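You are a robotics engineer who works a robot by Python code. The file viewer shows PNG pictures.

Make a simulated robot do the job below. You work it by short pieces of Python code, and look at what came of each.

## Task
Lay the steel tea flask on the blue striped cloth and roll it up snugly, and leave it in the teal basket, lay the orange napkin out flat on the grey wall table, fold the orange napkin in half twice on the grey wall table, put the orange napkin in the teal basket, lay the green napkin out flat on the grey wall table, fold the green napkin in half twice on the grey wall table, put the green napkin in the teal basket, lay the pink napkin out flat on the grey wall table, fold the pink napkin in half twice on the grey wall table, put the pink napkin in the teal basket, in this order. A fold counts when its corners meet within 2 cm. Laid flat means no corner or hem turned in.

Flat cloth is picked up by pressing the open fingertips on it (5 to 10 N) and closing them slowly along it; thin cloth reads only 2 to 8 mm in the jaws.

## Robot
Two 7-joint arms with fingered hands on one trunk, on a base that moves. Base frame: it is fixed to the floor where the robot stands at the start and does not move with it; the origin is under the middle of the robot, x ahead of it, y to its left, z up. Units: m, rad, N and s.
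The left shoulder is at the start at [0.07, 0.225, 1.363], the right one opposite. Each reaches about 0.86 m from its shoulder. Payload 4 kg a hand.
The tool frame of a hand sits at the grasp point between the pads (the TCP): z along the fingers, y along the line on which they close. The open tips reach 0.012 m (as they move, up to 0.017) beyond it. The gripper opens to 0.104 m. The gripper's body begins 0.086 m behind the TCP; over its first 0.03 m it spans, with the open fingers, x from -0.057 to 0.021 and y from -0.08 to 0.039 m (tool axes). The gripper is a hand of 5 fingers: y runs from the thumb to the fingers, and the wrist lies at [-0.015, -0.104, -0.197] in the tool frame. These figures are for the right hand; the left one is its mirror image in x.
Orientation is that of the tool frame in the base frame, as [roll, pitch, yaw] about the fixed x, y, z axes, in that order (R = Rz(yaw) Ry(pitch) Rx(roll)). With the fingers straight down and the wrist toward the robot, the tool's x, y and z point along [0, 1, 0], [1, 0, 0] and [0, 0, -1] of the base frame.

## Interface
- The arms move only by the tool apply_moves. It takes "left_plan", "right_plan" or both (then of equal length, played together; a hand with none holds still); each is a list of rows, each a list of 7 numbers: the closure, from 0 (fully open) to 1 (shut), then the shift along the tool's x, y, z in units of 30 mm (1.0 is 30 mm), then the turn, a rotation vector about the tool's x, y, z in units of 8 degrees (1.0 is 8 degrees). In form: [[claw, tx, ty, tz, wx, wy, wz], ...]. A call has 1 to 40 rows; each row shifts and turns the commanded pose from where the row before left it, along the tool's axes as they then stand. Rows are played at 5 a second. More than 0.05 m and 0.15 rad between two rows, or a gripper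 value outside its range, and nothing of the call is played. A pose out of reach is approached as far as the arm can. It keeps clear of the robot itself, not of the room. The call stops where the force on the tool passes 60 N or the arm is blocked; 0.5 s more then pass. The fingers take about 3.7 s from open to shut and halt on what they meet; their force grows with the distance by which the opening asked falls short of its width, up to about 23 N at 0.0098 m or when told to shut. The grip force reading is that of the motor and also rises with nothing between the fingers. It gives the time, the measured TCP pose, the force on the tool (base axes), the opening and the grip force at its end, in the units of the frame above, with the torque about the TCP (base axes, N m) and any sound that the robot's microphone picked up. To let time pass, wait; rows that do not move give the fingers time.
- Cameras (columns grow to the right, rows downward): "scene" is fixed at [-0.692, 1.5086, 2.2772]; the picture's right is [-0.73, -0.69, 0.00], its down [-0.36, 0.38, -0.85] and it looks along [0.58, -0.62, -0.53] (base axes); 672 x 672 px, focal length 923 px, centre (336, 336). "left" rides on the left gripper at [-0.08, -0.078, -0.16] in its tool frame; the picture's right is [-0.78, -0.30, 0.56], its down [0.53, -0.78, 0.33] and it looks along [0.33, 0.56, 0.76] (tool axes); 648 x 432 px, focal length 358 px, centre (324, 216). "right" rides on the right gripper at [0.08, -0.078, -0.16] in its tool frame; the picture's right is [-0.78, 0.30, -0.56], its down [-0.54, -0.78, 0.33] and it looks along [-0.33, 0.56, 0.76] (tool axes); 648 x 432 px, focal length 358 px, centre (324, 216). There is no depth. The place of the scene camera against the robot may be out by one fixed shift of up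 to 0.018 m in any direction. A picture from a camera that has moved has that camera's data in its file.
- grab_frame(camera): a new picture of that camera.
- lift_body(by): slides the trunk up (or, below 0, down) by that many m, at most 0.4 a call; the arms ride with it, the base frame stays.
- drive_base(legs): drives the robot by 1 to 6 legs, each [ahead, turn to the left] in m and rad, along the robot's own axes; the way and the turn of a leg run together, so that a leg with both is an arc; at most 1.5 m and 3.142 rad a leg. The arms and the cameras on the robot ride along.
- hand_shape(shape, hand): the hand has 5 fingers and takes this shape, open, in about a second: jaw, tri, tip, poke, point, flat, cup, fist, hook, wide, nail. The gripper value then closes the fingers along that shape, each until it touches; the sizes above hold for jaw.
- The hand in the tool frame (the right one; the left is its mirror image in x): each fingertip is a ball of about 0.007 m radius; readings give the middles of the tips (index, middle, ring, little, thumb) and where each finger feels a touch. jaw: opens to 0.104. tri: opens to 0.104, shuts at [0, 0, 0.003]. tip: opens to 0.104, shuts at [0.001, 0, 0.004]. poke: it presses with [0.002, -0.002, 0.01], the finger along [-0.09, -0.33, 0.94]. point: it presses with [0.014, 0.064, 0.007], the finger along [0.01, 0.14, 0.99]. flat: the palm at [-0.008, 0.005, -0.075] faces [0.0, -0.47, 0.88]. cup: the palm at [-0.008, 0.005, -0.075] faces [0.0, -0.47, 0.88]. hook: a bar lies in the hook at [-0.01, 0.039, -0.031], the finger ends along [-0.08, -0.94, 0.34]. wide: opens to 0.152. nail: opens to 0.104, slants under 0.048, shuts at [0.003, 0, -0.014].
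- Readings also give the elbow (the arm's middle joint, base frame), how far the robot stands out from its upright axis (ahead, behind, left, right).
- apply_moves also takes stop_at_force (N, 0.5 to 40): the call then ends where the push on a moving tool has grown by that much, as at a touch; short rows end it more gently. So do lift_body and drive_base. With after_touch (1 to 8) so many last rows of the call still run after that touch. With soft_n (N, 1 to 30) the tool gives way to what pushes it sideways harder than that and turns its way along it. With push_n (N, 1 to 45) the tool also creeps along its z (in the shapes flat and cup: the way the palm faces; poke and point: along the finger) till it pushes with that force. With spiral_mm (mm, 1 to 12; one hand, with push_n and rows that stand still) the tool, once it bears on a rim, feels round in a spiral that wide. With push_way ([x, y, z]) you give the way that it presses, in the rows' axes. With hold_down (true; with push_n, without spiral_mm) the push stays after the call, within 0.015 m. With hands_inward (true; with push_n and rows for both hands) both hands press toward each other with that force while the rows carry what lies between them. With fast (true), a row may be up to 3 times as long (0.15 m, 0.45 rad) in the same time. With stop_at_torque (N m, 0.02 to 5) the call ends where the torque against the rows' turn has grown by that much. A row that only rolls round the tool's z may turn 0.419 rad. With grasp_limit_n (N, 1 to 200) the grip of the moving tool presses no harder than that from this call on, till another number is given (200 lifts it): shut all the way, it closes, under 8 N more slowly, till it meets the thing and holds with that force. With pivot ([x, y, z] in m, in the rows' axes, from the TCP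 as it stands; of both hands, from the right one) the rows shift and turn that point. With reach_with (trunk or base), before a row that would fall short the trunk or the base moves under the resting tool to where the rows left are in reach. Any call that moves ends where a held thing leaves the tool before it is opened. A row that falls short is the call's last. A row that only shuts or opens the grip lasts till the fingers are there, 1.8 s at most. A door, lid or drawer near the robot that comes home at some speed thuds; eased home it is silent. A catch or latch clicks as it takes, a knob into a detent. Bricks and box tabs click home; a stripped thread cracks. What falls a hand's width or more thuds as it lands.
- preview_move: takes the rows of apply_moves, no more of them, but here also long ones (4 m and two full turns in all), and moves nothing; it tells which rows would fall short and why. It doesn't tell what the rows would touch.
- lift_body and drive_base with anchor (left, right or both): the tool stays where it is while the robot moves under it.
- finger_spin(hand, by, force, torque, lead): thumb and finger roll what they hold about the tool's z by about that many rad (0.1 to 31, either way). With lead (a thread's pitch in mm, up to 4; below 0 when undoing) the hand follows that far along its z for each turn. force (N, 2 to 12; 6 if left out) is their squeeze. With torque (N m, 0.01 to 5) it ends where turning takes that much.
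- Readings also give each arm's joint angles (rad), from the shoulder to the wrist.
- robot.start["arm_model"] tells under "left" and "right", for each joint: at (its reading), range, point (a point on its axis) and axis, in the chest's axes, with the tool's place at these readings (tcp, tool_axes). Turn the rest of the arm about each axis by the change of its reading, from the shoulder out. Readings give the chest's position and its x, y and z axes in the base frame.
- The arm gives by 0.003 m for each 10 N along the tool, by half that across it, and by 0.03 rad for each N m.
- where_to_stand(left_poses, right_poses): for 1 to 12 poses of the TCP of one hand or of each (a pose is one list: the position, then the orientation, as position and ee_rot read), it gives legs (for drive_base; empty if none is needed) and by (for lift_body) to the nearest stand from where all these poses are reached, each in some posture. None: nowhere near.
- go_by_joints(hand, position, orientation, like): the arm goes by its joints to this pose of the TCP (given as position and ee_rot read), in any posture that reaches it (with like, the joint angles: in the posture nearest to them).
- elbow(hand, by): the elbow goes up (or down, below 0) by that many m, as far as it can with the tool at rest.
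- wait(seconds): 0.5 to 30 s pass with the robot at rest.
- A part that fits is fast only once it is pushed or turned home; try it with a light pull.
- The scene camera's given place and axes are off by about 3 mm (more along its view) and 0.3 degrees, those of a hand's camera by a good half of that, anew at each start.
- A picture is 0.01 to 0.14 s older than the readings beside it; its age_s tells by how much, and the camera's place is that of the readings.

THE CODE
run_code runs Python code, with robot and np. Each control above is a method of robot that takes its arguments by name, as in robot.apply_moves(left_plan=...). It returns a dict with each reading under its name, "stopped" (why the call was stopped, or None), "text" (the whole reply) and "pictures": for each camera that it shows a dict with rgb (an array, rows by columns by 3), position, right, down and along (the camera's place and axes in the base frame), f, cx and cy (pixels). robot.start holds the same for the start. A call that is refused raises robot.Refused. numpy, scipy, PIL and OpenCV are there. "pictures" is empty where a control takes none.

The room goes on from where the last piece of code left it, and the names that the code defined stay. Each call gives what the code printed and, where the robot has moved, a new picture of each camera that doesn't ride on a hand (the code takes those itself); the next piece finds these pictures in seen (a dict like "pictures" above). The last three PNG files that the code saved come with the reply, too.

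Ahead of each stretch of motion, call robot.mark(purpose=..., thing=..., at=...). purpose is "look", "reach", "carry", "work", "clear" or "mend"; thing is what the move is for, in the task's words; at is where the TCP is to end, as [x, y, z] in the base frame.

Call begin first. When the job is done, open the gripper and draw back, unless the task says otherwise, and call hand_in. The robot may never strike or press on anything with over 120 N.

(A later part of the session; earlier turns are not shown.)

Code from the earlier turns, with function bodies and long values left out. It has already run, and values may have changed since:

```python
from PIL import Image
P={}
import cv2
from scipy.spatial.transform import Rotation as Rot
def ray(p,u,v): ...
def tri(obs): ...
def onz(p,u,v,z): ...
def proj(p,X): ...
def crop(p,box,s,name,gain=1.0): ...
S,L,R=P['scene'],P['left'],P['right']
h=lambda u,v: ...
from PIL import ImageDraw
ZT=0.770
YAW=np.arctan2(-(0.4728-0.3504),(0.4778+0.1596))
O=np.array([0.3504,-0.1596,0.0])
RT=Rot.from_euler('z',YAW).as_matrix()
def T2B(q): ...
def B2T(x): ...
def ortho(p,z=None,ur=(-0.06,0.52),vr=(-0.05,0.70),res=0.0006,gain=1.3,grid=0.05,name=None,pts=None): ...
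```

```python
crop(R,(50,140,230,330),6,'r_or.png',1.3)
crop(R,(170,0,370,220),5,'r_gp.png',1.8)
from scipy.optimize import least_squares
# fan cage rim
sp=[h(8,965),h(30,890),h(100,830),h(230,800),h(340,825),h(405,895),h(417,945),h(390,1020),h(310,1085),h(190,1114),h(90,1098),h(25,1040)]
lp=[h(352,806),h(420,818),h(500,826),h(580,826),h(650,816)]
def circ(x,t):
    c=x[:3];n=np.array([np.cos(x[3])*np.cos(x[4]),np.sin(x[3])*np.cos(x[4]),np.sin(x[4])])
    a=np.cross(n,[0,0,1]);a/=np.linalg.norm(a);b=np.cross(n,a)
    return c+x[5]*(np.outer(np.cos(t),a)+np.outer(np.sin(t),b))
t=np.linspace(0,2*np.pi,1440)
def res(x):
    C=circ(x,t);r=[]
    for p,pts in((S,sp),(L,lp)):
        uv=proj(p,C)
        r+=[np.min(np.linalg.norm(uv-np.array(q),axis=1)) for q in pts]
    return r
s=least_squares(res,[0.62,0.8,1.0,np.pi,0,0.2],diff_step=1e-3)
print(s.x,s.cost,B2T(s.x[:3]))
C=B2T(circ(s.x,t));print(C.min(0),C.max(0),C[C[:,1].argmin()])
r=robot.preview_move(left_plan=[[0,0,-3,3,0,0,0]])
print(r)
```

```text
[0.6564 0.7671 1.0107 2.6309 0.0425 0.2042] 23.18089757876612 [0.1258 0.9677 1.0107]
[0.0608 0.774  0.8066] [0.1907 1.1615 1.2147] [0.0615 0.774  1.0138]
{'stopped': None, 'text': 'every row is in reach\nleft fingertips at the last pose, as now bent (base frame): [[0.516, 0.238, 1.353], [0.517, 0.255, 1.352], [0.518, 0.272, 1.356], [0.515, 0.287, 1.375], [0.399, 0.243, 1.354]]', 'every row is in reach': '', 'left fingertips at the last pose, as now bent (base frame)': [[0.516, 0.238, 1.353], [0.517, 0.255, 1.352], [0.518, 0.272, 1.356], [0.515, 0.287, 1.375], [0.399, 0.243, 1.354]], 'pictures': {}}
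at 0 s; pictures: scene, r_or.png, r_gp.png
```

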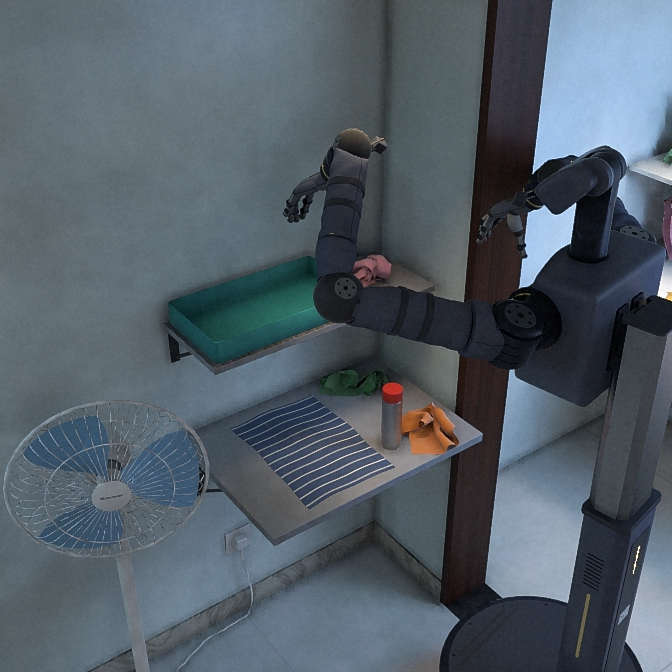

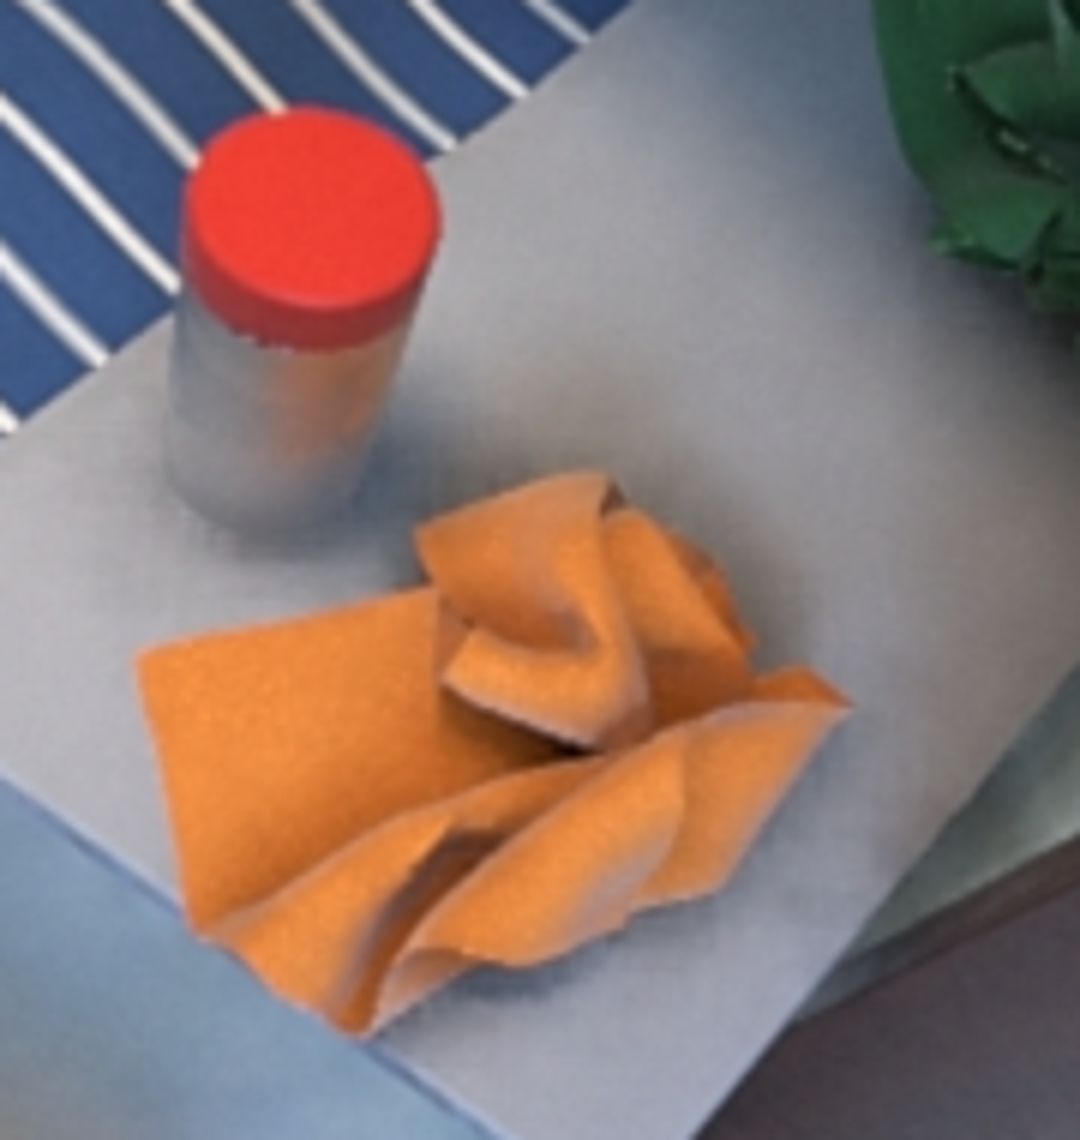

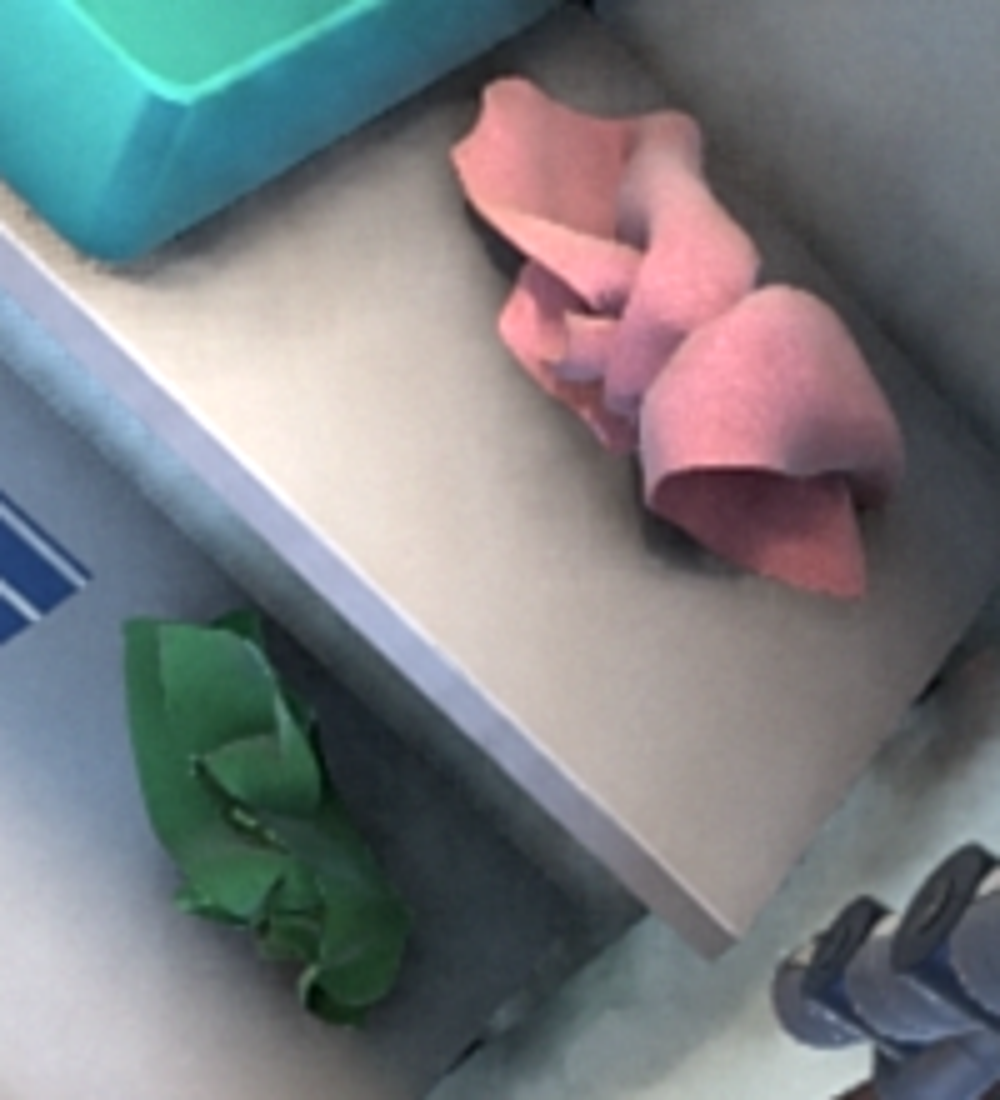

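```python
from scipy.interpolate import PchipInterpolator
from scipy.spatial.transform import Slerp, RotationSpline
ST=dict(robot.start)
LOG=[]
def upd(r):
    for k,v in r.items():
        if k not in('pictures',): ST[k]=v
    LOG.append({k:v for k,v in r.items() if k not in('pictures','text')})
    return r
R0=np.array([[0,1,0],[1,0,0],[0,0,-1.]]).T
def ori(yaw=0,pitch=0,roll=0):
    # table frame. pitch>0: fingers point forward; roll>0: fingers point to the left (+v); yaw about vertical
    return (Rot.from_euler('z',yaw,degrees=True)*Rot.from_euler('x',roll,degrees=True)*Rot.from_euler('y',-pitch,degrees=True)).as_matrix()@R0
def cur(hd):
    return B2T(ST[hd+'_position']),RT.T@Rot.from_euler('xyz',ST[hd+'_ee_rot']).as_matrix()
def ypr(Rm):
    a=Rot.from_matrix(Rm@R0.T).as_euler('ZXY',degrees=True);return np.array([a[0],-a[2],a[1]])
GR={'left':0.0,'right':0.0}
def rows_from(hd,poses,start=None):
    p,Rm=start if start is not None else cur(hd);rows=[]
    for q,Q,g in poses:
        d=Rm.T@(np.asarray(q)-p);w=Rot.from_matrix(Rm.T@Q).as_rotvec()
        rows.append([float(np.clip(g,0,1))]+[float(x) for x in d/0.03]+[float(x) for x in w/np.radians(8)])
        p,Rm=np.asarray(q,float),Q
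    return rows
def dense(hd,wps,start=None,M=400,knots=None):
    p,Rm=start if start is not None else cur(hd)
    ps=[p];Rs=[Rm];gs=[GR[hd]]
    for w in wps:
        ps.append(ps[-1] if w[0] is None else np.asarray(w[0],float))
        Rs.append(Rs[-1] if len(w)<2 or w[1] is None else w[1])
        gs.append(gs[-1] if len(w)<3 or w[2] is None else w[2])
    ps=np.array(ps);rs=Rot.from_matrix(np.array(Rs))
    seg=np.maximum(np.maximum(np.linalg.norm(np.diff(ps,axis=0),axis=1),(rs[:-1].inv()*rs[1:]).magnitude()/3),1e-3)
    return ps,rs,np.array(gs),seg
def plan(left=None,right=None,v=0.04,w=0.125,nmin=1,ease=True,lin=False):
    D={hd:dense(hd,x) for hd,x in(('left',left),('right',right)) if x is not None}
    K={}
    if len(D)==2 and len(left)==len(right):
        seg=np.maximum(D['left'][3],D['right'][3])
        for hd in D:K[hd]=np.r_[0,np.cumsum(seg)]/seg.sum()
    else:
        for hd in D:K[hd]=np.r_[0,np.cumsum(D[hd][3])]/D[hd][3].sum()
    F={}
    for hd,(ps,rs,gs,seg) in D.items():
        k=K[hd];k[-1]=1
        fp=(lambda s,k=k,ps=ps:np.stack([np.interp(s,k,ps[:,i]) for i in range(3)],-1)) if lin or len(k)==2 else PchipInterpolator(k,ps)
        F[hd]=(fp,Slerp(k,rs),lambda s,k=k,gs=gs:np.interp(s,k,gs))
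    s=np.linspace(0,1,801);c=np.zeros(800)
    for hd,(fp,fr,fg) in F.items():
        rr=fr(s)
        c=np.maximum(c,np.maximum(np.linalg.norm(np.diff(fp(s),axis=0),axis=1)/v,(rr[:-1].inv()*rr[1:]).magnitude()/w))
    c=np.r_[0,np.cumsum(c+1e-9)]
    n=max(nmin,int(np.ceil(c[-1]+(1.0 if ease and c[-1]>2 else 0))))
    st=np.ones(n)
    if ease and n>3: st[0]=st[-1]=0.5
    ss=np.clip(np.interp(np.cumsum(st)/st.sum()*c[-1],c,s),0,1)
    return {hd:list(zip(fp(ss),fr(ss).as_matrix(),fg(ss))) for hd,(fp,fr,fg) in F.items()}
def show(r=None):
    for hd in('left','right'):
        p,Rm=cur(hd)
        print(hd,'p',p,'ypr',np.round(ypr(Rm),1),'w',ST[hd+'_width'],'gf',ST[hd+'_finger_force'],'F',np.round(np.array(ST[hd+'_ft_force'])@RT,1),'elb',np.round(B2T(ST[hd+'_elbow']),3),'q',ST[hd+'_joint angles'])
    print('stopped',ST['stopped'],'clock',ST['clock'],'chest',B2T(ST['chest position']))
PIC={}
def run(pl,quiet=False,**kw):
    n=len(next(iter(pl.values())))
    R_={hd:rows_from(hd,x) for hd,x in pl.items()}
    for i in range(0,n,40):
        r=upd(robot.apply_moves(**{hd+'_plan':x[i:i+40] for hd,x in R_.items()},**kw))
        PIC.update(r['pictures'])
        for hd in pl:GR[hd]=R_[hd][min(i+39,n-1)][0]
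        if r['stopped']:break
    if not quiet:
        show()
        for hd in pl: print(' err',hd,cur(hd)[0]-pl[hd][-1][0],round(np.degrees(Rot.from_matrix(cur(hd)[1].T@pl[hd][-1][1]).magnitude()),1))
    return r
def prev(pl):
    r=robot.preview_move(**{hd+'_plan':rows_from(hd,x)[:40] for hd,x in pl.items()})
    t=[l for l in r['text'].split('\n') if 'fingertips' not in l];print(len(next(iter(pl.values()))),'rows:',t)
    return 'every row is in reach' in r['text']
def mark(purpose,thing,at): robot.mark(purpose=purpose,thing=thing,at=[float(x) for x in T2B(at)])
def grab(c):
    r=robot.grab_frame(camera=c);PIC[c]=r['pictures'][c];return PIC[c]
def save(p,name,s=2,gain=1.2): crop(p,(0,0,p['rgb'].shape[1],p['rgb'].shape[0]),s,name,gain)
# arm model
AM=robot.start['arm_model']
def fk(hd,q):
    m=AM[hd];Rm=np.eye(3);t=np.zeros(3);pts=[];axs=[]
    for i in range(7):
        a=np.array(m['axis'][i]);a=a/np.linalg.norm(a);c=np.array(m['point'][i])
        pts.append(Rm@c+t);axs.append(Rm@a)
        Q=Rot.from_rotvec(a*(q[i]-m['at'][i])).as_matrix()
        t=Rm@(c-Q@c)+t;Rm=Rm@Q
    return Rm@np.array(m['tcp'])+t,Rm@np.array(m['tool_axes']).T,np.array(pts),np.array(axs)
def chest(): return B2T(ST['chest position']),RT.T@np.array(ST['chest axes']).T
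def ikstep(hd,q,p,Rm,C=None,it=30):
    cp,cR=C if C is not None else chest();p=cR.T@(p-cp);Rm=cR.T@Rm;q=np.array(q,float);rg=np.array(AM[hd]['range'])
    for _ in range(it):
        x,X,pts,axs=fk(hd,q)
        e=np.r_[p-x,0.3*Rot.from_matrix(Rm@X.T).as_rotvec()]
        if np.linalg.norm(e)<2e-4:break
        J=np.r_[np.cross(axs,x-pts).T,0.3*axs.T]
        q=np.clip(q+J.T@np.linalg.solve(J@J.T+1e-4*np.eye(6),e),rg[:,0],rg[:,1])
    return q,np.linalg.norm(e),pts@cR.T+cp
def simarm(hd,poses,every=3):
    q=ST[hd+'_joint angles']
    for i,(p,Rm,g) in enumerate(poses):
        q,e,pts=ikstep(hd,q,p,Rm)
        if i%every==0 or i==len(poses)-1: print(i,'tcp',np.round(p,3),'elb',np.round(pts[3],3),'wr',np.round(pts[5],3),np.round(q,2),round(e,4))
show()
hd0=np.degrees(-YAW)
pl=plan(left=[(B2T([0.34,0.21,1.12]),ori(hd0,10,-35))],right=[(B2T([0.29,-0.17,1.07]),ori(hd0,10,0))])
prev(pl);simarm('left',pl['left']);simarm('right',pl['right'])
```

```text
left p [0.1197 0.4342 1.4461] ypr [11.  -0.1  0. ] w 0.1036 gf 0.0 F [0. 0. 0.] elb [-0.176  0.592  1.456] q [1.939, 0.826, -1.162, 1.649, 1.393, -1.782, 0.768]
right p [-0.0072  0.0121  1.3191] ypr [10.9 -0.2 -0.1] w 0.1037 gf 0.0 F [0. 0. 0.] elb [ 0.018 -0.284  1.411] q [1.717, 0.766, -0.932, 2.524, -1.562, 2.016, -1.497]
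stopped None clock 0.0 chest [-0.3669  0.0927  1.3635]
11 rows: ['left hand would fall short: row 7, 8, 9, 10, 11 (row 7: joint 4 at its end (1 is at the shoulder); short by 0.006 m and 0.0 rad; the last pose is in reach with the trunk moved by -0.3 m; with reach_with the robot looks for a place from which the rows are in reach)', 'right hand would fall short: row 1, 2, 3, 4, 5, 6, 7, 8, 9, 10, 11 (row 1: joint 4, 6 at its end (1 is at the shoulder); short by 0.012 m and 0.017 rad; the last pose is in reach with the trunk moved by -0.35 m; with reach_with the robot looks for a place from which the rows are in reach)']
0 tcp [0.11  0.431 1.43 ] elb [-0.184  0.6    1.443] wr [0.002 0.431 1.626] [ 1.9   0.87 -1.16  1.71  1.4  -1.74  0.81] 0.0
3 tcp [0.05  0.409 1.332] elb [-0.267  0.645  1.384] wr [-0.075  0.439  1.515] [ 1.66  1.18 -1.11  2.17  1.4  -1.47  1.08] 0.0
6 tcp [-0.01   0.387  1.234] elb [-0.377  0.654  1.363] wr [-0.148  0.447  1.399] [ 1.38  1.53 -1.21  2.51  1.17 -1.02  1.3 ] 0.004
9 tcp [-0.07   0.365  1.136] elb [-0.453  0.638  1.381] wr [-0.208  0.488  1.262] [ 1.13  1.78 -1.66  2.51  0.29 -0.52  1.8 ] 0.09
10 tcp [-0.08   0.361  1.12 ] elb [-0.456  0.637  1.378] wr [-0.224  0.484  1.239] [ 1.15  1.78 -1.81  2.51  0.05 -0.48  1.96] 0.0842
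0 tcp [-0.01   0.01   1.307] elb [ 0.017 -0.288  1.401] wr [-0.103 -0.022  1.509] [ 1.68  0.78 -0.96  2.51 -1.62  2.   -1.51] 0.0117
3 tcp [-0.025  0.     1.232] elb [ 0.001 -0.315  1.354] wr [-0.061 -0.025  1.445] [ 1.49  0.89 -1.1   2.51 -1.92  1.93 -1.44] 0.102
6 tcp [-0.04  -0.01   1.157] elb [-0.042 -0.356  1.306] wr [-0.043 -0.046  1.315] [ 1.24  1.05 -1.43  2.51 -2.51  1.88 -1.44] 0.191
9 tcp [-0.055 -0.02   1.082] elb [ 0.037 -0.246  1.417] wr [-0.089 -0.039  1.222] [ 1.83  0.62 -2.57  2.51 -2.86  1.77 -0.71] 0.1851
10 tcp [-0.057 -0.022  1.07 ] elb [ 0.049 -0.216  1.406] wr [-0.104 -0.028  1.212] [ 1.78  0.53 -2.57  2.51 -2.86  1.81 -0.62] 0.1665
at 0 s; pictures: scene
```

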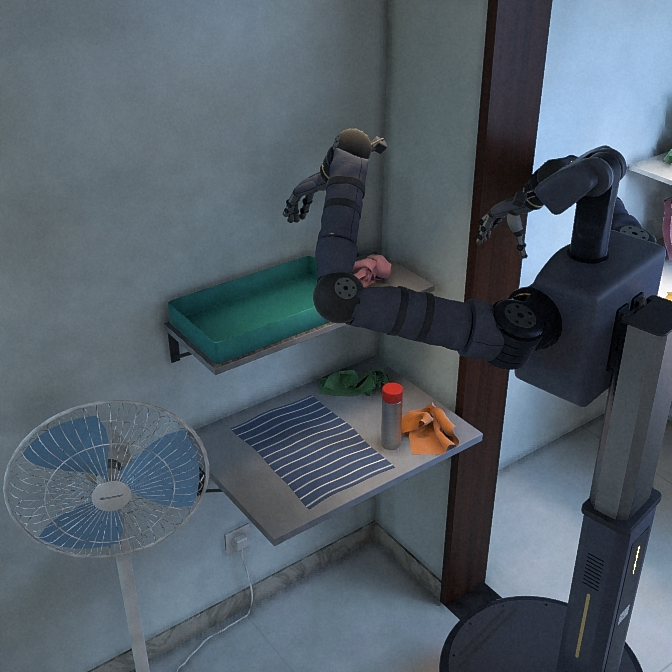

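```python
def swivel(hd,q,p,Rm,C=None,n=14,d=0.15):
    out=[]
    for sgn in(-1,1):
        qq=np.array(q,float);last=None
        for i in range(n):
            x,X,pts,axs=fk(hd,qq);J=np.r_[np.cross(axs,x-pts).T,0.3*axs.T]
            nv=np.linalg.svd(J)[2][-1]
            if last is None: nv=nv*np.sign(nv[2])*sgn
            elif nv@last<0:nv=-nv
            last=nv
            qq,e,pp=ikstep(hd,qq+d*nv,p,Rm,C)
            if e>1e-3:break
            out.append((sgn*(i+1),pp[3],qq))
    return sorted(out,key=lambda a:a[0])
pl=plan(left=[(B2T([0.50,0.22,1.28]),ori(hd0,0,-10)),(B2T([0.42,0.19,1.10]),ori(hd0,0,-30))],right=[(B2T([0.43,-0.09,1.22]),ori(hd0,8,0)),(B2T([0.38,-0.08,1.05]),ori(hd0,0,0))])
prev(pl);simarm('left',pl['left']);simarm('right',pl['right'])
for hd in('left','right'):
    q=ST[hd+'_joint angles']
    for p,Rm,g in pl[hd]: q,e,pts=ikstep(hd,q,p,Rm)
    for k,e,qq in swivel(hd,q,p,Rm)[::2]: print(hd,k,T2B(e),round(np.linalg.norm(T2B(e)[:2]),3),np.round(qq,2))
```

```text
11 rows: ['every row is in reach']
0 tcp [0.116 0.431 1.428] elb [-0.179  0.597  1.444] wr [0.01  0.429 1.625] [ 1.9   0.85 -1.17  1.69  1.39 -1.74  0.79] 0.0
3 tcp [0.088 0.41  1.32 ] elb [-0.224  0.63   1.387] wr [-0.023  0.43   1.514] [ 1.67  1.05 -1.18  2.02  1.35 -1.52  1.  ] 0.0
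6 tcp [0.052 0.386 1.214] elb [-0.286  0.649  1.348] wr [-0.064  0.437  1.398] [ 1.4   1.25 -1.24  2.27  1.2  -1.17  1.17] 0.0
9 tcp [0.009 0.36  1.115] elb [-0.339  0.654  1.329] wr [-0.113  0.446  1.281] [ 1.08  1.39 -1.38  2.38  0.84 -0.74  1.4 ] 0.0
10 tcp [0.002 0.356 1.1  ] elb [-0.344  0.654  1.327] wr [-0.121  0.446  1.263] [ 1.03  1.4  -1.41  2.38  0.76 -0.68  1.45] 0.0
0 tcp [0.006 0.023 1.311] elb [ 0.024 -0.277  1.4  ] wr [-0.096 -0.011  1.507] [ 1.68  0.75 -0.99  2.49 -1.68  2.   -1.54] 0.0
3 tcp [0.06  0.077 1.248] elb [ 0.042 -0.245  1.358] wr [-0.06   0.039  1.433] [ 1.53  0.64 -1.23  2.41 -2.13  1.89 -1.57] 0.0
6 tcp [0.06  0.084 1.167] elb [ 0.036 -0.247  1.312] wr [-0.057  0.046  1.354] [ 1.37  0.65 -1.41  2.42 -2.39  1.8  -1.53] 0.0
9 tcp [0.024 0.084 1.066] elb [ 0.022 -0.245  1.255] wr [-0.078  0.049  1.262] [ 1.18  0.63 -1.62  2.41 -2.64  1.73 -1.44] 0.0
10 tcp [0.014 0.084 1.05 ] elb [ 0.019 -0.243  1.245] wr [-0.086  0.049  1.247] [ 1.14  0.63 -1.65  2.4  -2.69  1.73 -1.42] 0.0
left -14 [0.1679 0.5387 1.3994] 0.564 [ 2.09  1.29 -2.57  2.38  0.53 -0.52  1.82]
left -12 [0.1679 0.5387 1.3994] 0.564 [ 2.09  1.29 -2.57  2.38  0.53 -0.52  1.82]
left -10 [0.1627 0.5413 1.3887] 0.565 [ 2.01  1.32 -2.47  2.38  0.58 -0.54  1.75]
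left -8 [0.1549 0.5444 1.3718] 0.566 [ 1.83  1.36 -2.26  2.38  0.64 -0.58  1.66]
left -6 [0.149  0.5461 1.3585] 0.566 [ 1.64  1.38 -2.05  2.38  0.68 -0.61  1.59]
left -4 [0.1443 0.5469 1.3473] 0.566 [ 1.44  1.4  -1.84  2.38  0.71 -0.63  1.53]
left -2 [0.1401 0.5472 1.3371] 0.565 [ 1.24  1.4  -1.62  2.38  0.74 -0.66  1.49]
left 1 [0.134  0.5469 1.3219] 0.563 [ 0.93  1.4  -1.3   2.38  0.77 -0.69  1.43]
left 3 [0.1296 0.546  1.3104] 0.561 [ 0.73  1.38 -1.09  2.38  0.79 -0.72  1.38]
left 5 [0.1244 0.5444 1.2963] 0.558 [ 0.54  1.36 -0.87  2.38  0.81 -0.76  1.33]
left 7 [0.1179 0.5409 1.2774] 0.554 [ 0.35  1.31 -0.66  2.38  0.84 -0.81  1.27]
left 9 [0.1091 0.5335 1.2501] 0.545 [ 0.18  1.23 -0.45  2.38  0.86 -0.88  1.18]
left 11 [0.0984 0.5177 1.2114] 0.527 [ 0.06  1.11 -0.28  2.38  0.88 -0.99  1.07]
left 13 [0.0886 0.4899 1.1655] 0.498 [-0.01  0.94 -0.14  2.38  0.89 -1.13  0.94]
right -13 [ 0.3622 -0.2218  1.5173] 0.425 [ 2.11  0.02 -2.57  2.4  -2.48  1.07 -0.45]
right -11 [ 0.3737 -0.2676  1.4862] 0.46 [ 2.01  0.17 -2.47  2.4  -2.47  1.18 -0.62]
right -9 [ 0.3783 -0.3107  1.4458] 0.49 [ 1.88  0.31 -2.36  2.4  -2.47  1.3  -0.78]
right -7 [ 0.3753 -0.3458  1.401 ] 0.51 [ 1.74  0.42 -2.22  2.4  -2.5   1.42 -0.93]
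right -5 [ 0.366  -0.372   1.3549] 0.522 [ 1.58  0.51 -2.07  2.4  -2.54  1.52 -1.07]
right -3 [ 0.3517 -0.3897  1.3096] 0.525 [ 1.41  0.58 -1.91  2.4  -2.59  1.61 -1.21]
right -1 [ 0.3337 -0.3996  1.2662] 0.521 [ 1.23  0.62 -1.74  2.4  -2.65  1.69 -1.35]
right 2 [ 0.3008 -0.4018  1.2052] 0.502 [ 0.97  0.62 -1.48  2.4  -2.76  1.79 -1.56]
right 4 [ 0.2754 -0.3952  1.1674] 0.482 [ 0.79  0.6  -1.31  2.4  -2.84  1.84 -1.71]
at 0 s; pictures: scene
```

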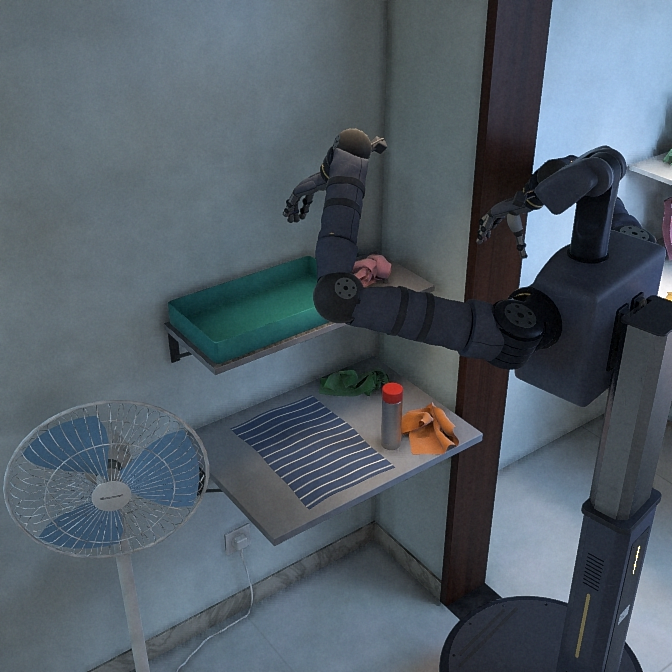

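```python
def jpath(hd,q1,n=10):
    q0=np.array(ST[hd+'_joint angles']);cp,cR=chest();a=cR@fk(hd,q0)[0]+cp;b=cR@fk(hd,q1)[0]+cp
    sx=1 if hd=='right' else -1
    for s in np.linspace(0,1,n+1):
        x,X,pts,_=fk(hd,q0+s*(q1-q0));x=cR@x+cp;X=cR@X;pts=pts@cR.T+cp
        tt=np.clip((x-a)@(b-a)/((b-a)@(b-a)),0,1)
        print(round(s,1),'tcp',np.round(x,3),'dev',round(np.linalg.norm(x-a-tt*(b-a)),3),'fing',np.round(x+X@[-0.04*sx,0.07,0],2),'cam',np.round(x+X@[0.08*sx,-0.078,-0.16],2),'elb',np.round(pts[3],2),'wr',np.round(pts[5],2))
pR,oR=B2T([0.42,-0.10,1.08]),ori(hd0+12,22,0)
q,e,pts=ikstep('right',[0.0,0.4,-0.4,2.2,0.3,-1.0,0.3],pR,oR,it=100);print(q,e,T2B(pts[3]))
for k,e_,qq in swivel('right',q,pR,oR)[::3]: print(k,T2B(e_),round(np.linalg.norm(T2B(e_)[:2]),3),np.round(qq,2))
jpath('right',q);qR=q
pL,oL=B2T([0.43,0.20,1.12]),ori(hd0-15,15,-35)
q,e,pts=ikstep('left',[0.0,0.6,-0.4,2.2,0.3,-1.0,0.3],pL,oL,it=100);print(q,e,T2B(pts[3]))
jpath('left',q);qL=q
```

```text
[-0.0895  0.2824 -0.4909  2.4883 -0.1632 -1.3059  0.3844] 1.4027933181526923e-05 [ 0.0589 -0.3078  1.0427]
-14 [ 0.2648 -0.4604  1.2364] 0.531 [ 1.    0.85 -1.65  2.49 -0.08 -1.46  1.51]
-11 [ 0.2285 -0.4576  1.1892] 0.512 [ 0.72  0.84 -1.36  2.49 -0.11 -1.44  1.31]
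-8 [ 0.1875 -0.4421  1.1427] 0.48 [ 0.45  0.77 -1.08  2.49 -0.13 -1.41  1.1 ]
-5 [ 0.1406 -0.4094  1.0975] 0.433 [ 0.21  0.64 -0.82  2.49 -0.15 -1.38  0.86]
-2 [ 0.0905 -0.3553  1.0595] 0.367 [ 0.01  0.44 -0.61  2.49 -0.16 -1.34  0.58]
2 [ 0.0317 -0.2536  1.0355] 0.256 [-0.17  0.11 -0.39  2.49 -0.16 -1.27  0.18]
5 [ 0.003  -0.166   1.0443] 0.166 [-0.27 -0.16 -0.27  2.49 -0.13 -1.23 -0.14]
8 [-0.0075 -0.0927  1.0697] 0.093 [-0.32 -0.4  -0.18  2.49 -0.1  -1.2  -0.41]
11 [-0.0075 -0.0926  1.0697] 0.093 [-0.32 -0.4  -0.18  2.49 -0.1  -1.2  -0.41]
14 [-0.0075 -0.0926  1.0697] 0.093 [-0.32 -0.4  -0.18  2.49 -0.1  -1.2  -0.41]
0.0 tcp [-0.014  0.01   1.32 ] dev 0.0 fing [ 0.06 -0.02  1.32] cam [-0.11  0.07  1.48] elb [ 0.02 -0.28  1.41] wr [-0.11 -0.02  1.52]
0.1 tcp [-0.086  0.083  1.293] dev 0.103 fing [-0.02  0.07  1.26] cam [-0.11  0.09  1.49] elb [ 0.03 -0.27  1.37] wr [-0.1  -0.02  1.49]
0.2 tcp [-0.162  0.134  1.315] dev 0.192 fing [-0.12  0.13  1.25] cam [-0.09  0.09  1.49] elb [ 0.03 -0.26  1.32] wr [-0.08 -0.01  1.47]
0.3 tcp [-0.207  0.162  1.378] dev 0.252 fing [-0.2   0.17  1.3 ] cam [-0.06  0.09  1.48] elb [ 0.03 -0.24  1.27] wr [-0.07 -0.    1.44]
0.4 tcp [-0.199  0.17   1.455] dev 0.279 fing [-0.24  0.19  1.39] cam [-0.02  0.09  1.45] elb [ 0.01 -0.23  1.22] wr [-0.06 -0.    1.41]
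0.5 tcp [-0.137  0.165  1.51 ] dev 0.274 fing [-0.21  0.19  1.48] cam [-0.    0.09  1.39] elb [-0.02 -0.23  1.17] wr [-0.06  0.    1.38]
0.6 tcp [-0.041  0.152  1.514] dev 0.242 fing [-0.11  0.18  1.54] cam [-0.    0.09  1.33] elb [-0.05 -0.22  1.13] wr [-0.06  0.    1.35]
0.7 tcp [0.055 0.135 1.456] dev 0.197 fing [0.01 0.16 1.52] cam [-0.02  0.09  1.28] elb [-0.09 -0.21  1.1 ] wr [-0.06  0.    1.32]
0.8 tcp [0.116 0.115 1.345] dev 0.165 fing [0.12 0.13 1.42] cam [-0.05  0.1   1.24] elb [-0.14 -0.21  1.07] wr [-0.07  0.    1.28]
0.9 tcp [0.118 0.094 1.208] dev 0.106 fing [0.17 0.1  1.27] cam [-0.08  0.1   1.22] elb [-0.2  -0.2   1.05] wr [-0.08 -0.    1.25]
1.0 tcp [0.057 0.072 1.08 ] dev 0.0 fing [0.13 0.06 1.11] cam [-0.1   0.09  1.2 ] elb [-0.26 -0.2   1.04] wr [-0.09 -0.01  1.22]
[-0.1923  0.8342  0.1049  2.3224  1.113  -0.9195  0.5241] 4.946567711392508e-07 [0.0474 0.4709 1.1426]
0.0 tcp [0.112 0.432 1.448] dev 0.0 fing [0.17 0.49 1.45] cam [0.05 0.34 1.61] elb [-0.18  0.59  1.46] wr [0.01 0.43 1.65]
0.1 tcp [0.128 0.408 1.396] dev 0.034 fing [0.19 0.45 1.39] cam [0.06 0.33 1.56] elb [-0.16  0.6   1.41] wr [0.02 0.43 1.59]
0.2 tcp [0.135 0.387 1.348] dev 0.059 fing [0.2  0.43 1.34] cam [0.06 0.33 1.52] elb [-0.16  0.6   1.36] wr [0.03 0.43 1.54]
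0.3 tcp [0.134 0.368 1.304] dev 0.074 fing [0.21 0.4  1.3 ] cam [0.05 0.34 1.48] elb [-0.17  0.6   1.31] wr [0.03 0.44 1.49]
0.4 tcp [0.127 0.355 1.266] dev 0.082 fing [0.2  0.38 1.25] cam [0.04 0.34 1.44] elb [-0.18  0.6   1.27] wr [0.03 0.45 1.44]
0.5 tcp [0.116 0.346 1.232] dev 0.083 fing [0.19 0.37 1.22] cam [0.03 0.35 1.4 ] elb [-0.21  0.59  1.23] wr [0.01 0.45 1.4 ]
0.6 tcp [0.101 0.343 1.202] dev 0.077 fing [0.18 0.37 1.19] cam [0.01 0.36 1.37] elb [-0.24  0.59  1.19] wr [-0.01  0.46  1.36]
0.7 tcp [0.083 0.344 1.176] dev 0.065 fing [0.16 0.37 1.16] cam [-0.02  0.37  1.34] elb [-0.28  0.58  1.17] wr [-0.03  0.47  1.32]
0.8 tcp [0.062 0.349 1.154] dev 0.047 fing [0.13 0.38 1.14] cam [-0.04  0.38  1.32] elb [-0.32  0.58  1.15] wr [-0.06  0.48  1.29]
0.9 tcp [0.037 0.358 1.135] dev 0.025 fing [0.11 0.39 1.13] cam [-0.07  0.38  1.29] elb [-0.37  0.57  1.14] wr [-0.1   0.48  1.26]
1.0 tcp [0.01  0.368 1.12 ] dev 0.0 fing [0.08 0.41 1.11] cam [-0.11  0.39  1.28] elb [-0.42  0.56  1.14] wr [-0.13  0.48  1.25]
at 0 s; pictures: none, as the robot has not moved
```

```python
def ony(p,u,v,y):
    o,d=ray(p,u,v);return o+d*(y-o[1])/d[1]
print('head',ony(S,*h(1072,378),0.0),ony(S,*h(1113,428),0.06),ony(S,*h(1215,293),0.0),'chest',ony(S,*h(1030,752),0.14),ony(S,*h(1165,812),0.14),ony(S,*h(1192,600),0.14))
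def boxd(X,lo,hi):
    d=np.maximum(np.maximum(np.array(lo)-X,X-np.array(hi)),0);return np.linalg.norm(d,axis=-1)
OBS={'wall':([0.10,-0.19,0],[0.6,-0.03,3]),'back':([0.463,-1,0],[0.6,2,3]),'shelf':([0.218,0,1.095],[0.46,0.65,1.12]),'basket':([0.228,0.228,1.12],[0.46,0.642,1.178]),'table':([0,0,0.745],[0.46,0.65,0.77]),'fan':([0.02,0.77,0.8],[0.3,1.17,1.22])}
def spheres(hd,q,C=None):
    cp,cR=C if C is not None else chest();sx=1 if hd=='right' else -1
    x,X,pts,_=fk(hd,q);x=cR@x+cp;X=cR@X;pts=pts@cR.T+cp
    sp=[(pts[1]+(pts[3]-pts[1])*s,0.055) for s in(0.5,0.75,1)]+[(pts[3]+(pts[5]-pts[3])*s,0.048) for s in(0.2,0.4,0.6,0.8,1)]
    sp+=[(x+X@[a*sx,b,c],r) for a,b,c,r in[(-0.015,-0.06,-0.14,0.045),(-0.015,-0.01,-0.09,0.04),(-0.017,0.04,-0.05,0.04),(0.08,-0.078,-0.16,0.025),(0,0.06,0,0.012),(-0.04,0.06,-0.015,0.012),(0,-0.06,0,0.012)]]
    return np.array([s[0] for s in sp]),np.array([s[1] for s in sp]),x,X
def clear(hd,q,C=None,names=None,idx=slice(None)):
    c,r,x,X=spheres(hd,q,C)
    return {k:round(float((boxd(c[idx],*b)-r[idx]).min()),3) for k,b in OBS.items() if names is None or k in names}
q0=np.array(ST['right_joint angles']);rg=np.array(AM['right']['range'])
cL,rL,_,_=spheres('left',ST['left_joint angles'])
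def cost(q1,verbose=False):
    a=spheres('right',q0)[2];c1,r1,b,X1=spheres('right',q1);dev=0;cw=1;ch=1;sink=0
    for s in np.linspace(0.1,1,10):
        c,r,x,X=spheres('right',q0+s*(q1-q0))
        tt=np.clip((x-a)@(b-a)/((b-a)@(b-a)),0,1);dev=max(dev,np.linalg.norm(x-a-tt*(b-a)))
        sink=max(sink,min(a[2],b[2])-x[2])
        cw=min(cw,(boxd(c,*OBS['wall'])-r).min(),(boxd(c,*OBS['shelf'])-r).min())
        cb=T2B(c)
        ch=min(ch,(boxd(cb[3:],[-0.1,-0.08,1.45],[0.17,0.08,1.73])-r[3:]).min(),(boxd(cb[3:],[-0.12,-0.16,1.1],[0.14,0.16,1.45])-r[3:]).min())
    cb=T2B(c1);rad=(np.linalg.norm(cb[:7,:2],axis=1)+r1[:7]).max()
    # clearance while the base turns left
    ct=1
    for an in np.radians([5,10,20,30,40,55,75]):
        cc=B2T(Rot.from_euler('z',an).apply(cb))
        ct=min(ct,*[(boxd(cc,*OBS[k])-r1).min() for k in('wall','shelf','basket')],(boxd(cc,[0.08,0.19,0.77],[0.135,0.25,0.95])-r1).min())
    pen=lambda x:max(x,0)
    J=40*(pen(dev-0.18)+pen(sink-0.035)+pen(0.035-cw)+pen(0.05-ch)+pen(0.05-ct)+0.2*pen(q1[5]+0.5)+0.2*pen(q1[3]-2.4))+0.1*np.linalg.norm(q1-qR)**2
    if verbose:print('dev',dev,'sink',sink,'wall',cw,'self',ch,'turn',ct,'tcp',T2B(b),'ypr',ypr(X1),'elb',cb[2],'wr',cb[7])
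    return J
from scipy.optimize import minimize
import time
t0=time.time();rng=np.random.default_rng(0)
best=[]
for seed in([0.1,0.2,-0.6,2.2,-0.8,-0.8,-0.3],[0.2,0.2,-0.7,2.0,0.5,-0.7,-0.8]):
    mu=np.array(seed);sg=np.ones(7)*0.4
    for it in range(12):
        Q=np.clip(mu+sg*rng.standard_normal((60,7)),rg[:,0]+0.1,rg[:,1]-0.1);Js=np.array([cost(q) for q in Q])
        E=Q[np.argsort(Js)[:10]];mu=E.mean(0);sg=0.7*E.std(0)+0.3*sg
    print(np.round(mu,2),cost(mu,True),time.time()-t0);best.append(mu)
```

```text
head [0.1879 0.     1.561 ] [0.1028 0.06   1.5535] [0.0519 0.     1.6831] chest [0.1018 0.14   1.2242] [-0.0521  0.14    1.2266] [-0.0428  0.14    1.4571]
dev 0.1746719020070638 sink 0 wall 0.04200483674777805 self 0.05341475404217348 turn 0.05609460936404973 tcp [0.2669 0.0128 0.9183] ypr [-136.0553 -110.0884  -48.226 ] elb [ 0.0165 -0.3905  1.0815] wr [ 0.0885 -0.1185  0.9498]
[-0.21  0.58 -1.25  1.81 -1.87 -0.52 -0.29] 0.5110142722089641 3.518918991088867
dev 0.20378117487722863 sink 1.1102230246251565e-16 wall 0.04024879367622053 self 0.05681913190582935 turn 0.05321766407876038 tcp [ 0.279  -0.0754  0.7972] ypr [108.1543 -10.4704 -37.7151] elb [ 0.0086 -0.3972  1.0872] wr [ 0.17   -0.1567  0.9748]
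[-0.26  0.6  -0.91  1.9  -0.13 -0.5  -0.69] 1.19664525416599 5.762234210968018
at 0 s; pictures: none, as the robot has not moved
```

```python
WR={'right':np.array([-0.015,-0.104,-0.197]),'left':np.array([0.015,-0.104,-0.197])}
def bywrist(hd,w,Rm,g=None): return (np.asarray(w)-Rm@WR[hd],Rm,g)
def simc(hd,poses,every=3,q=None,C=None):
    q=ST[hd+'_joint angles'] if q is None else q;mn={}
    for i,(p,Rm,g) in enumerate(poses):
        q,e,pts=ikstep(hd,q,p,Rm,C);c=clear(hd,q,C)
        for k in c:mn[k]=min(mn.get(k,9),c[k])
        if every and(i%every==0 or i==len(poses)-1): print(i,'tcp',np.round(p,3),'elb',np.round(pts[3],3),np.round(q,2),round(e,4),{k:x for k,x in c.items() if x<0.08})
    print(hd,'min clear',mn);return q
pl=plan(left=[(B2T([0.52,0.25,1.30]),ori(hd0,0,-10)),(B2T([0.48,0.25,1.19]),ori(hd0,3,-25)),(B2T([0.44,0.25,1.11]),ori(hd0,5,-40))],
 right=[bywrist('right',B2T([0.315,-0.19,1.44]),ori(hd0+30,12,5)),bywrist('right',B2T([0.33,-0.19,1.30]),ori(hd0+40,12,15)),bywrist('right',B2T([0.29,-0.19,1.21]),ori(hd0+45,12,25))])
prev(pl);simc('left',pl['left']);q=simc('right',pl['right'],2)
p,Rm,_=pl['right'][-1];print(T2B(p))
for k,e,qq in swivel('right',q,p,Rm)[::2]: print(k,T2B(e),round(np.linalg.norm(T2B(e)[:2]),3),np.round(qq,2))
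```

```text
12 rows: ['every row is in reach']
0 tcp [0.118 0.434 1.43 ] elb [-0.179  0.597  1.445] [ 1.9   0.85 -1.17  1.67  1.39 -1.74  0.78] 0.0 {}
3 tcp [0.098 0.434 1.334] elb [-0.227  0.632  1.39 ] [ 1.68  1.06 -1.16  1.94  1.38 -1.52  0.9 ] 0.0 {}
6 tcp [0.069 0.431 1.238] elb [-0.306  0.653  1.354] [ 1.41  1.31 -1.2   2.15  1.31 -1.12  1.  ] 0.0 {}
9 tcp [0.032 0.423 1.15 ] elb [-0.378  0.654  1.352] [ 1.14  1.53 -1.35  2.25  1.16 -0.56  1.11] 0.0 {}
11 tcp [0.011 0.419 1.11 ] elb [-0.394  0.652  1.355] [ 1.01  1.58 -1.46  2.23  1.02 -0.27  1.21] 0.0001 {}
left min clear {'wall': 0.351, 'back': 0.27, 'shelf': 0.118, 'basket': 0.104, 'table': 0.318, 'fan': 0.24}
0 tcp [0.006 0.021 1.318] elb [ 0.018 -0.288  1.397] [ 1.67  0.78 -0.94  2.48 -1.66  1.96 -1.62] 0.0 {'wall': 0.025}
2 tcp [0.045 0.052 1.302] elb [ 0.009 -0.304  1.358] [ 1.5   0.84 -0.94  2.44 -1.87  1.7  -1.93] 0.0 {'wall': 0.041}
4 tcp [0.059 0.079 1.272] elb [-0.007 -0.322  1.321] [ 1.32  0.9  -0.95  2.44 -2.01  1.4  -2.17] 0.0 {'wall': 0.047}
6 tcp [0.049 0.101 1.203] elb [-0.025 -0.33   1.277] [ 1.1   0.93 -1.03  2.43 -2.15  1.17 -2.23] 0.0 {'wall': 0.049}
8 tcp [0.025 0.116 1.129] elb [-0.051 -0.339  1.24 ] [ 0.89  0.95 -1.13  2.4  -2.29  0.93 -2.3 ] 0.0 {'wall': 0.057}
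10 tcp [-0.029  0.124  1.073] elb [-0.081 -0.348  1.211] [ 0.69  0.97 -1.2   2.4  -2.42  0.75 -2.31] 0.0 {}
11 tcp [-0.045  0.125  1.061] elb [-0.089 -0.35   1.206] [ 0.65  0.97 -1.22  2.4  -2.45  0.71 -2.31] 0.0 {}
right min clear {'wall': 0.025, 'back': 0.322, 'shelf': 0.112, 'basket': 0.147, 'table': 0.28, 'fan': 0.588}
[ 0.3302 -0.0284  1.0613]
-14 [ 0.2682 -0.4841  1.3091] 0.553 [ 1.35  0.96 -1.99  2.4  -2.86  0.51 -1.66]
-12 [ 0.2682 -0.4841  1.3091] 0.553 [ 1.35  0.96 -1.99  2.4  -2.86  0.51 -1.66]
-10 [ 0.2682 -0.4841  1.3091] 0.553 [ 1.35  0.96 -1.99  2.4  -2.86  0.51 -1.66]
-8 [ 0.2622 -0.4866  1.2998] 0.553 [ 1.29  0.97 -1.93  2.4  -2.81  0.52 -1.73]
-6 [ 0.2472 -0.4907  1.2773] 0.549 [ 1.14  0.99 -1.77  2.4  -2.7   0.55 -1.89]
-4 [ 0.2315 -0.4924  1.2543] 0.544 [ 0.98  1.   -1.59  2.4  -2.6   0.6  -2.04]
-2 [ 0.2148 -0.4912  1.2306] 0.536 [ 0.82  1.   -1.41  2.4  -2.52  0.65 -2.18]
1 [ 0.1871 -0.4831  1.1924] 0.518 [ 0.56  0.95 -1.13  2.4  -2.42  0.75 -2.37]
3 [ 0.1659 -0.4717  1.1645] 0.5 [ 0.4   0.89 -0.94  2.4  -2.37  0.83 -2.5 ]
5 [ 0.1421 -0.4531  1.1344] 0.475 [ 0.25  0.8  -0.77  2.4  -2.33  0.93 -2.63]
7 [ 0.1163 -0.4252  1.1036] 0.441 [ 0.11  0.69 -0.6   2.4  -2.31  1.05 -2.76]
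9 [ 0.0902 -0.3865  1.0748] 0.397 [ 0.01  0.54 -0.46  2.4  -2.31  1.18 -2.89]
11 [ 0.071  -0.3482  1.0558] 0.355 [-0.06  0.4  -0.36  2.4  -2.32  1.3  -3.  ]
13 [ 0.071  -0.3482  1.0558] 0.355 [-0.06  0.4  -0.36  2.4  -2.32  1.3  -3.  ]
at 0 s; pictures: scene
```

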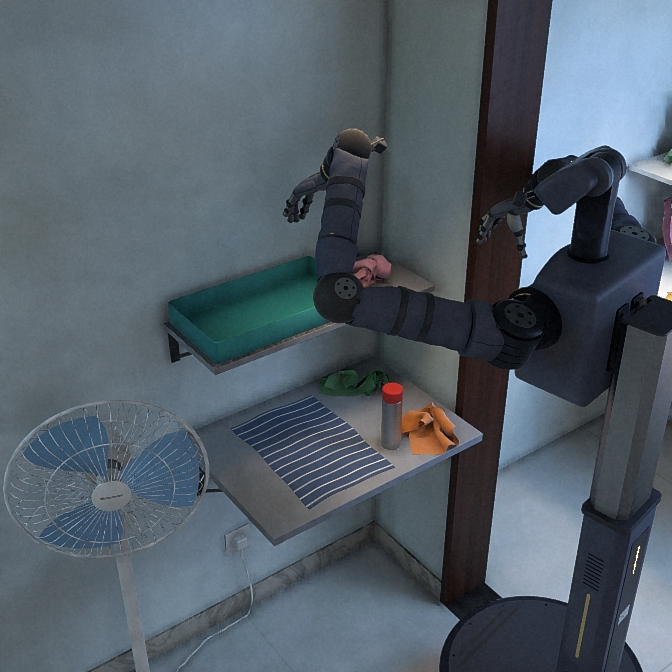

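```python
pl=plan(left=[(B2T([0.53,0.25,1.31]),ori(hd0,5,-8)),(B2T([0.47,0.25,1.13]),ori(hd0,8,-25))],
 right=[bywrist('right',B2T([0.315,-0.19,1.44]),ori(hd0+30,14,5)),bywrist('right',B2T([0.33,-0.19,1.29]),ori(hd0+42,18,15))])
if prev(pl):
    mark('reach','steel tea flask',pl['left'][-1][0])
    r=run(pl)
    print(r['text']);print(r['pictures'].keys())
```

```text
11 rows: ['every row is in reach']
left p [0.0393 0.4247 1.1297] ypr [ 10.7   7.8 -24.8] w 0.1037 gf 0.0 F [-0.2  0.3  0.4] elb [-0.367  0.654  1.345] q [1.1, 1.491, -1.367, 2.311, 0.801, -0.651, 1.328]
right p [0.0376 0.1266 1.1437] ypr [52.9 18.  15.2] w 0.1037 gf 0.1 F [ 1.5 -1.4 -2.8] elb [-0.052 -0.342  1.243] q [0.904, 0.963, -1.145, 2.419, -2.398, 0.864, -2.253]
stopped None clock 3.5 chest [-0.367   0.0927  1.3635]
 err left [-0.0009 -0.0001 -0.0003] 0.4
 err right [-0.001  -0.0001 -0.0003] 0.2
clock: 3.5
left_position: [0.4691, 0.2501, 1.1297]
left_ee_rot: [3.005, 0.433, 1.567]
left_ft_force: [-0.1, 0.3, 0.4]
left_ft_torque: [-0.07, -0.27, 0.05]
left_width: 0.1037
left_finger_force: 0.0
left_shape: jaw
left_fingertips: [[-0.0058, 0.0582, 0.0039], [0.0111, 0.0585, 0.0041], [0.0278, 0.0593, -0.0004], [0.0432, 0.0569, -0.0195], [0.0, -0.0583, 0.0021]]
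left_joint angles: [1.1, 1.491, -1.367, 2.311, 0.801, -0.651, 1.328]
left_elbow: [0.113, 0.552, 1.345]
right_position: [0.4112, -0.0424, 1.1437]
right_ee_rot: [2.828, -0.265, 2.305]
right_ft_force: [1.2, -1.7, -2.8]
right_ft_torque: [0.39, 0.31, 0.3]
right_width: 0.1037
right_finger_force: 0.1
right_shape: jaw
right_fingertips: [[0.0051, 0.0581, 0.0028], [-0.0114, 0.0597, 0.0044], [-0.028, 0.0592, -0.0001], [-0.0425, 0.0574, -0.019], [0.0, -0.0594, 0.002]]
right_joint angles: [0.904, 0.963, -1.145, 2.419, -2.398, 0.864, -2.253]
right_elbow: [0.235, -0.486, 1.243]
left joints allow a turn about the tool's z of: [0.175, -1.92]
right joints allow a turn about the tool's z of: [5.76, -0.349]
trunk travel left (down, up): [-0.858, 0.082]
robot x, y, heading: [0.0024, 0.0002, -0.003]
stands out: [0.54, 0.27, 0.62, 0.56]
chest position: [0.0075, 0.0006, 1.3635]
chest axes: [[1.0, 0.0, -0.0055], [0.0, 1.0, -0.0004], [0.0055, 0.0004, 1.0]]
dict_keys([])
at 3 s; pictures: scene
```

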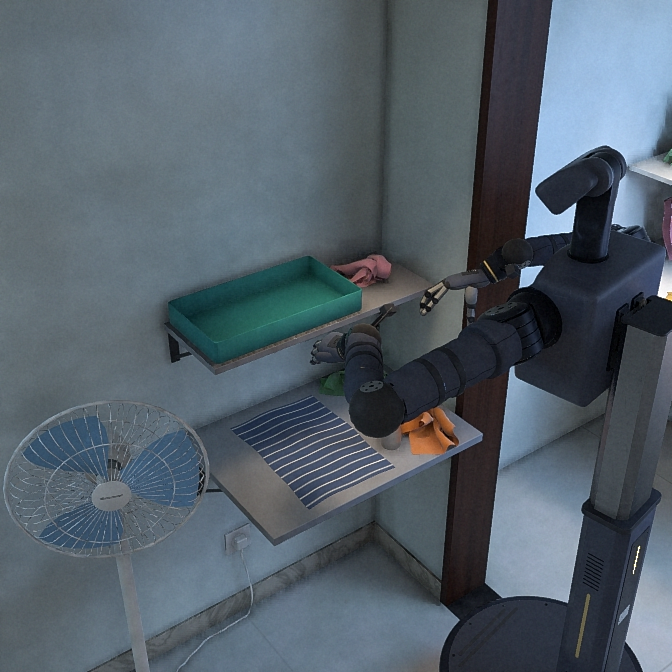

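```python
P1={c:grab(c) for c in('scene','left','right')}
save(P1['left'],'l.png');save(P1['right'],'r.png')
def jclear(hd,q1,n=20):
    q0=np.array(ST[hd+'_joint angles']);mn={}
    for s in np.linspace(0,1,n+1):
        for k,x in clear(hd,q0+s*(q1-q0)).items():mn[k]=min(mn.get(k,9),x)
    return mn
pR,oR=B2T([0.40,-0.08,1.06]),ori(hd0+20,15,5)
q,e,pts=ikstep('right',[0.0,0.4,-0.4,2.2,0.3,-1.0,0.3],pR,oR,it=100);print(q,e,T2B(pts[3]))
jpath('right',q);qR=q;print(jclear('right',q))
p,Rm=cur('left')
for k,e,qq in swivel('left',ST['left_joint angles'],p,Rm,n=22)[20::2]: print(k,T2B(e),round(np.linalg.norm(T2B(e)[:2]),3),np.round(qq,2))
```

```text
[-0.0505  0.3442 -0.4785  2.4635  0.0962 -1.3451  0.3706] 1.1184918831745143e-06 [ 0.0717 -0.3276  1.0483]
0.0 tcp [0.031 0.125 1.145] dev 0.0 fing [0.11 0.15 1.16] cam [-0.08  0.05  1.29] elb [-0.05 -0.34  1.24] wr [-0.02 -0.04  1.29]
0.1 tcp [-0.04   0.177  1.191] dev 0.099 fing [0.03 0.21 1.17] cam [-0.07  0.05  1.34] elb [-0.05 -0.33  1.22] wr [-0.03 -0.03  1.28]
0.2 tcp [-0.079  0.201  1.265] dev 0.18 fing [-0.02  0.24  1.22] cam [-0.04  0.04  1.37] elb [-0.06 -0.32  1.19] wr [-0.04 -0.02  1.28]
0.3 tcp [-0.076  0.197  1.342] dev 0.236 fing [-0.05  0.25  1.29] cam [0.   0.02 1.36] elb [-0.07 -0.3   1.17] wr [-0.04 -0.01  1.27]
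0.4 tcp [-0.035  0.174  1.395] dev 0.263 fing [-0.04  0.24  1.35] cam [0.04 0.01 1.32] elb [-0.09 -0.29  1.14] wr [-0.05 -0.01  1.26]
0.5 tcp [0.029 0.14  1.406] dev 0.262 fing [0.   0.21 1.39] cam [0.05 0.01 1.26] elb [-0.11 -0.28  1.12] wr [-0.06 -0.    1.26]
0.6 tcp [0.092 0.109 1.371] dev 0.235 fing [0.06 0.18 1.4 ] cam [0.03 0.02 1.21] elb [-0.13 -0.27  1.1 ] wr [-0.06 -0.    1.25]
0.7 tcp [0.131 0.086 1.299] dev 0.188 fing [0.12 0.14 1.36] cam [-0.01  0.05  1.17] elb [-0.15 -0.25  1.08] wr [-0.07 -0.    1.25]
0.8 tcp [0.134 0.077 1.209] dev 0.131 fing [0.16 0.11 1.28] cam [-0.06  0.07  1.16] elb [-0.18 -0.24  1.07] wr [-0.07 -0.01  1.24]
0.9 tcp [0.099 0.079 1.124] dev 0.075 fing [0.16 0.09 1.17] cam [-0.09  0.08  1.18] elb [-0.21 -0.23  1.06] wr [-0.08 -0.01  1.23]
1.0 tcp [0.034 0.088 1.06 ] dev 0.0 fing [0.11 0.09 1.07] cam [-0.1   0.09  1.2 ] elb [-0.24 -0.22  1.05] wr [-0.08 -0.02  1.22]
{'wall': 0.04, 'back': 0.3, 'shelf': 0.078, 'basket': 0.125, 'table': 0.263, 'fan': 0.524}
-2 [0.1198 0.5516 1.3491] 0.564 [ 1.31  1.47 -1.58  2.29  0.81 -0.64  1.34]
1 [0.1172 0.5515 1.3396] 0.564 [ 1.    1.47 -1.26  2.29  0.83 -0.66  1.3 ]
3 [0.1153 0.5511 1.3323] 0.563 [ 0.8   1.46 -1.04  2.29  0.84 -0.68  1.27]
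5 [0.113  0.5505 1.3231] 0.562 [ 0.59  1.44 -0.83  2.29  0.85 -0.7   1.24]
7 [0.11   0.549  1.3098] 0.56 [ 0.4   1.41 -0.61  2.29  0.87 -0.74  1.19]
9 [0.1056 0.5452 1.288 ] 0.555 [ 0.22  1.35 -0.4   2.29  0.89 -0.8   1.12]
11 [0.0998 0.535  1.2516] 0.544 [ 0.09  1.23 -0.21  2.29  0.91 -0.89  1.02]
13 [0.0955 0.5134 1.2029] 0.522 [ 0.04  1.07 -0.07  2.29  0.92 -1.03  0.89]
15 [0.0962 0.4798 1.1535] 0.489 [ 0.03  0.88  0.04  2.29  0.9  -1.19  0.75]
17 [0.1029 0.4364 1.1104] 0.448 [ 0.05  0.69  0.12  2.29  0.86 -1.35  0.62]
19 [0.1153 0.386  1.0773] 0.403 [ 0.09  0.5   0.2   2.29  0.8  -1.5   0.48]
21 [0.1325 0.3318 1.056 ] 0.357 [ 0.14  0.31  0.29  2.29  0.73 -1.64  0.33]
at 3 s; pictures: l.png, r.png
```

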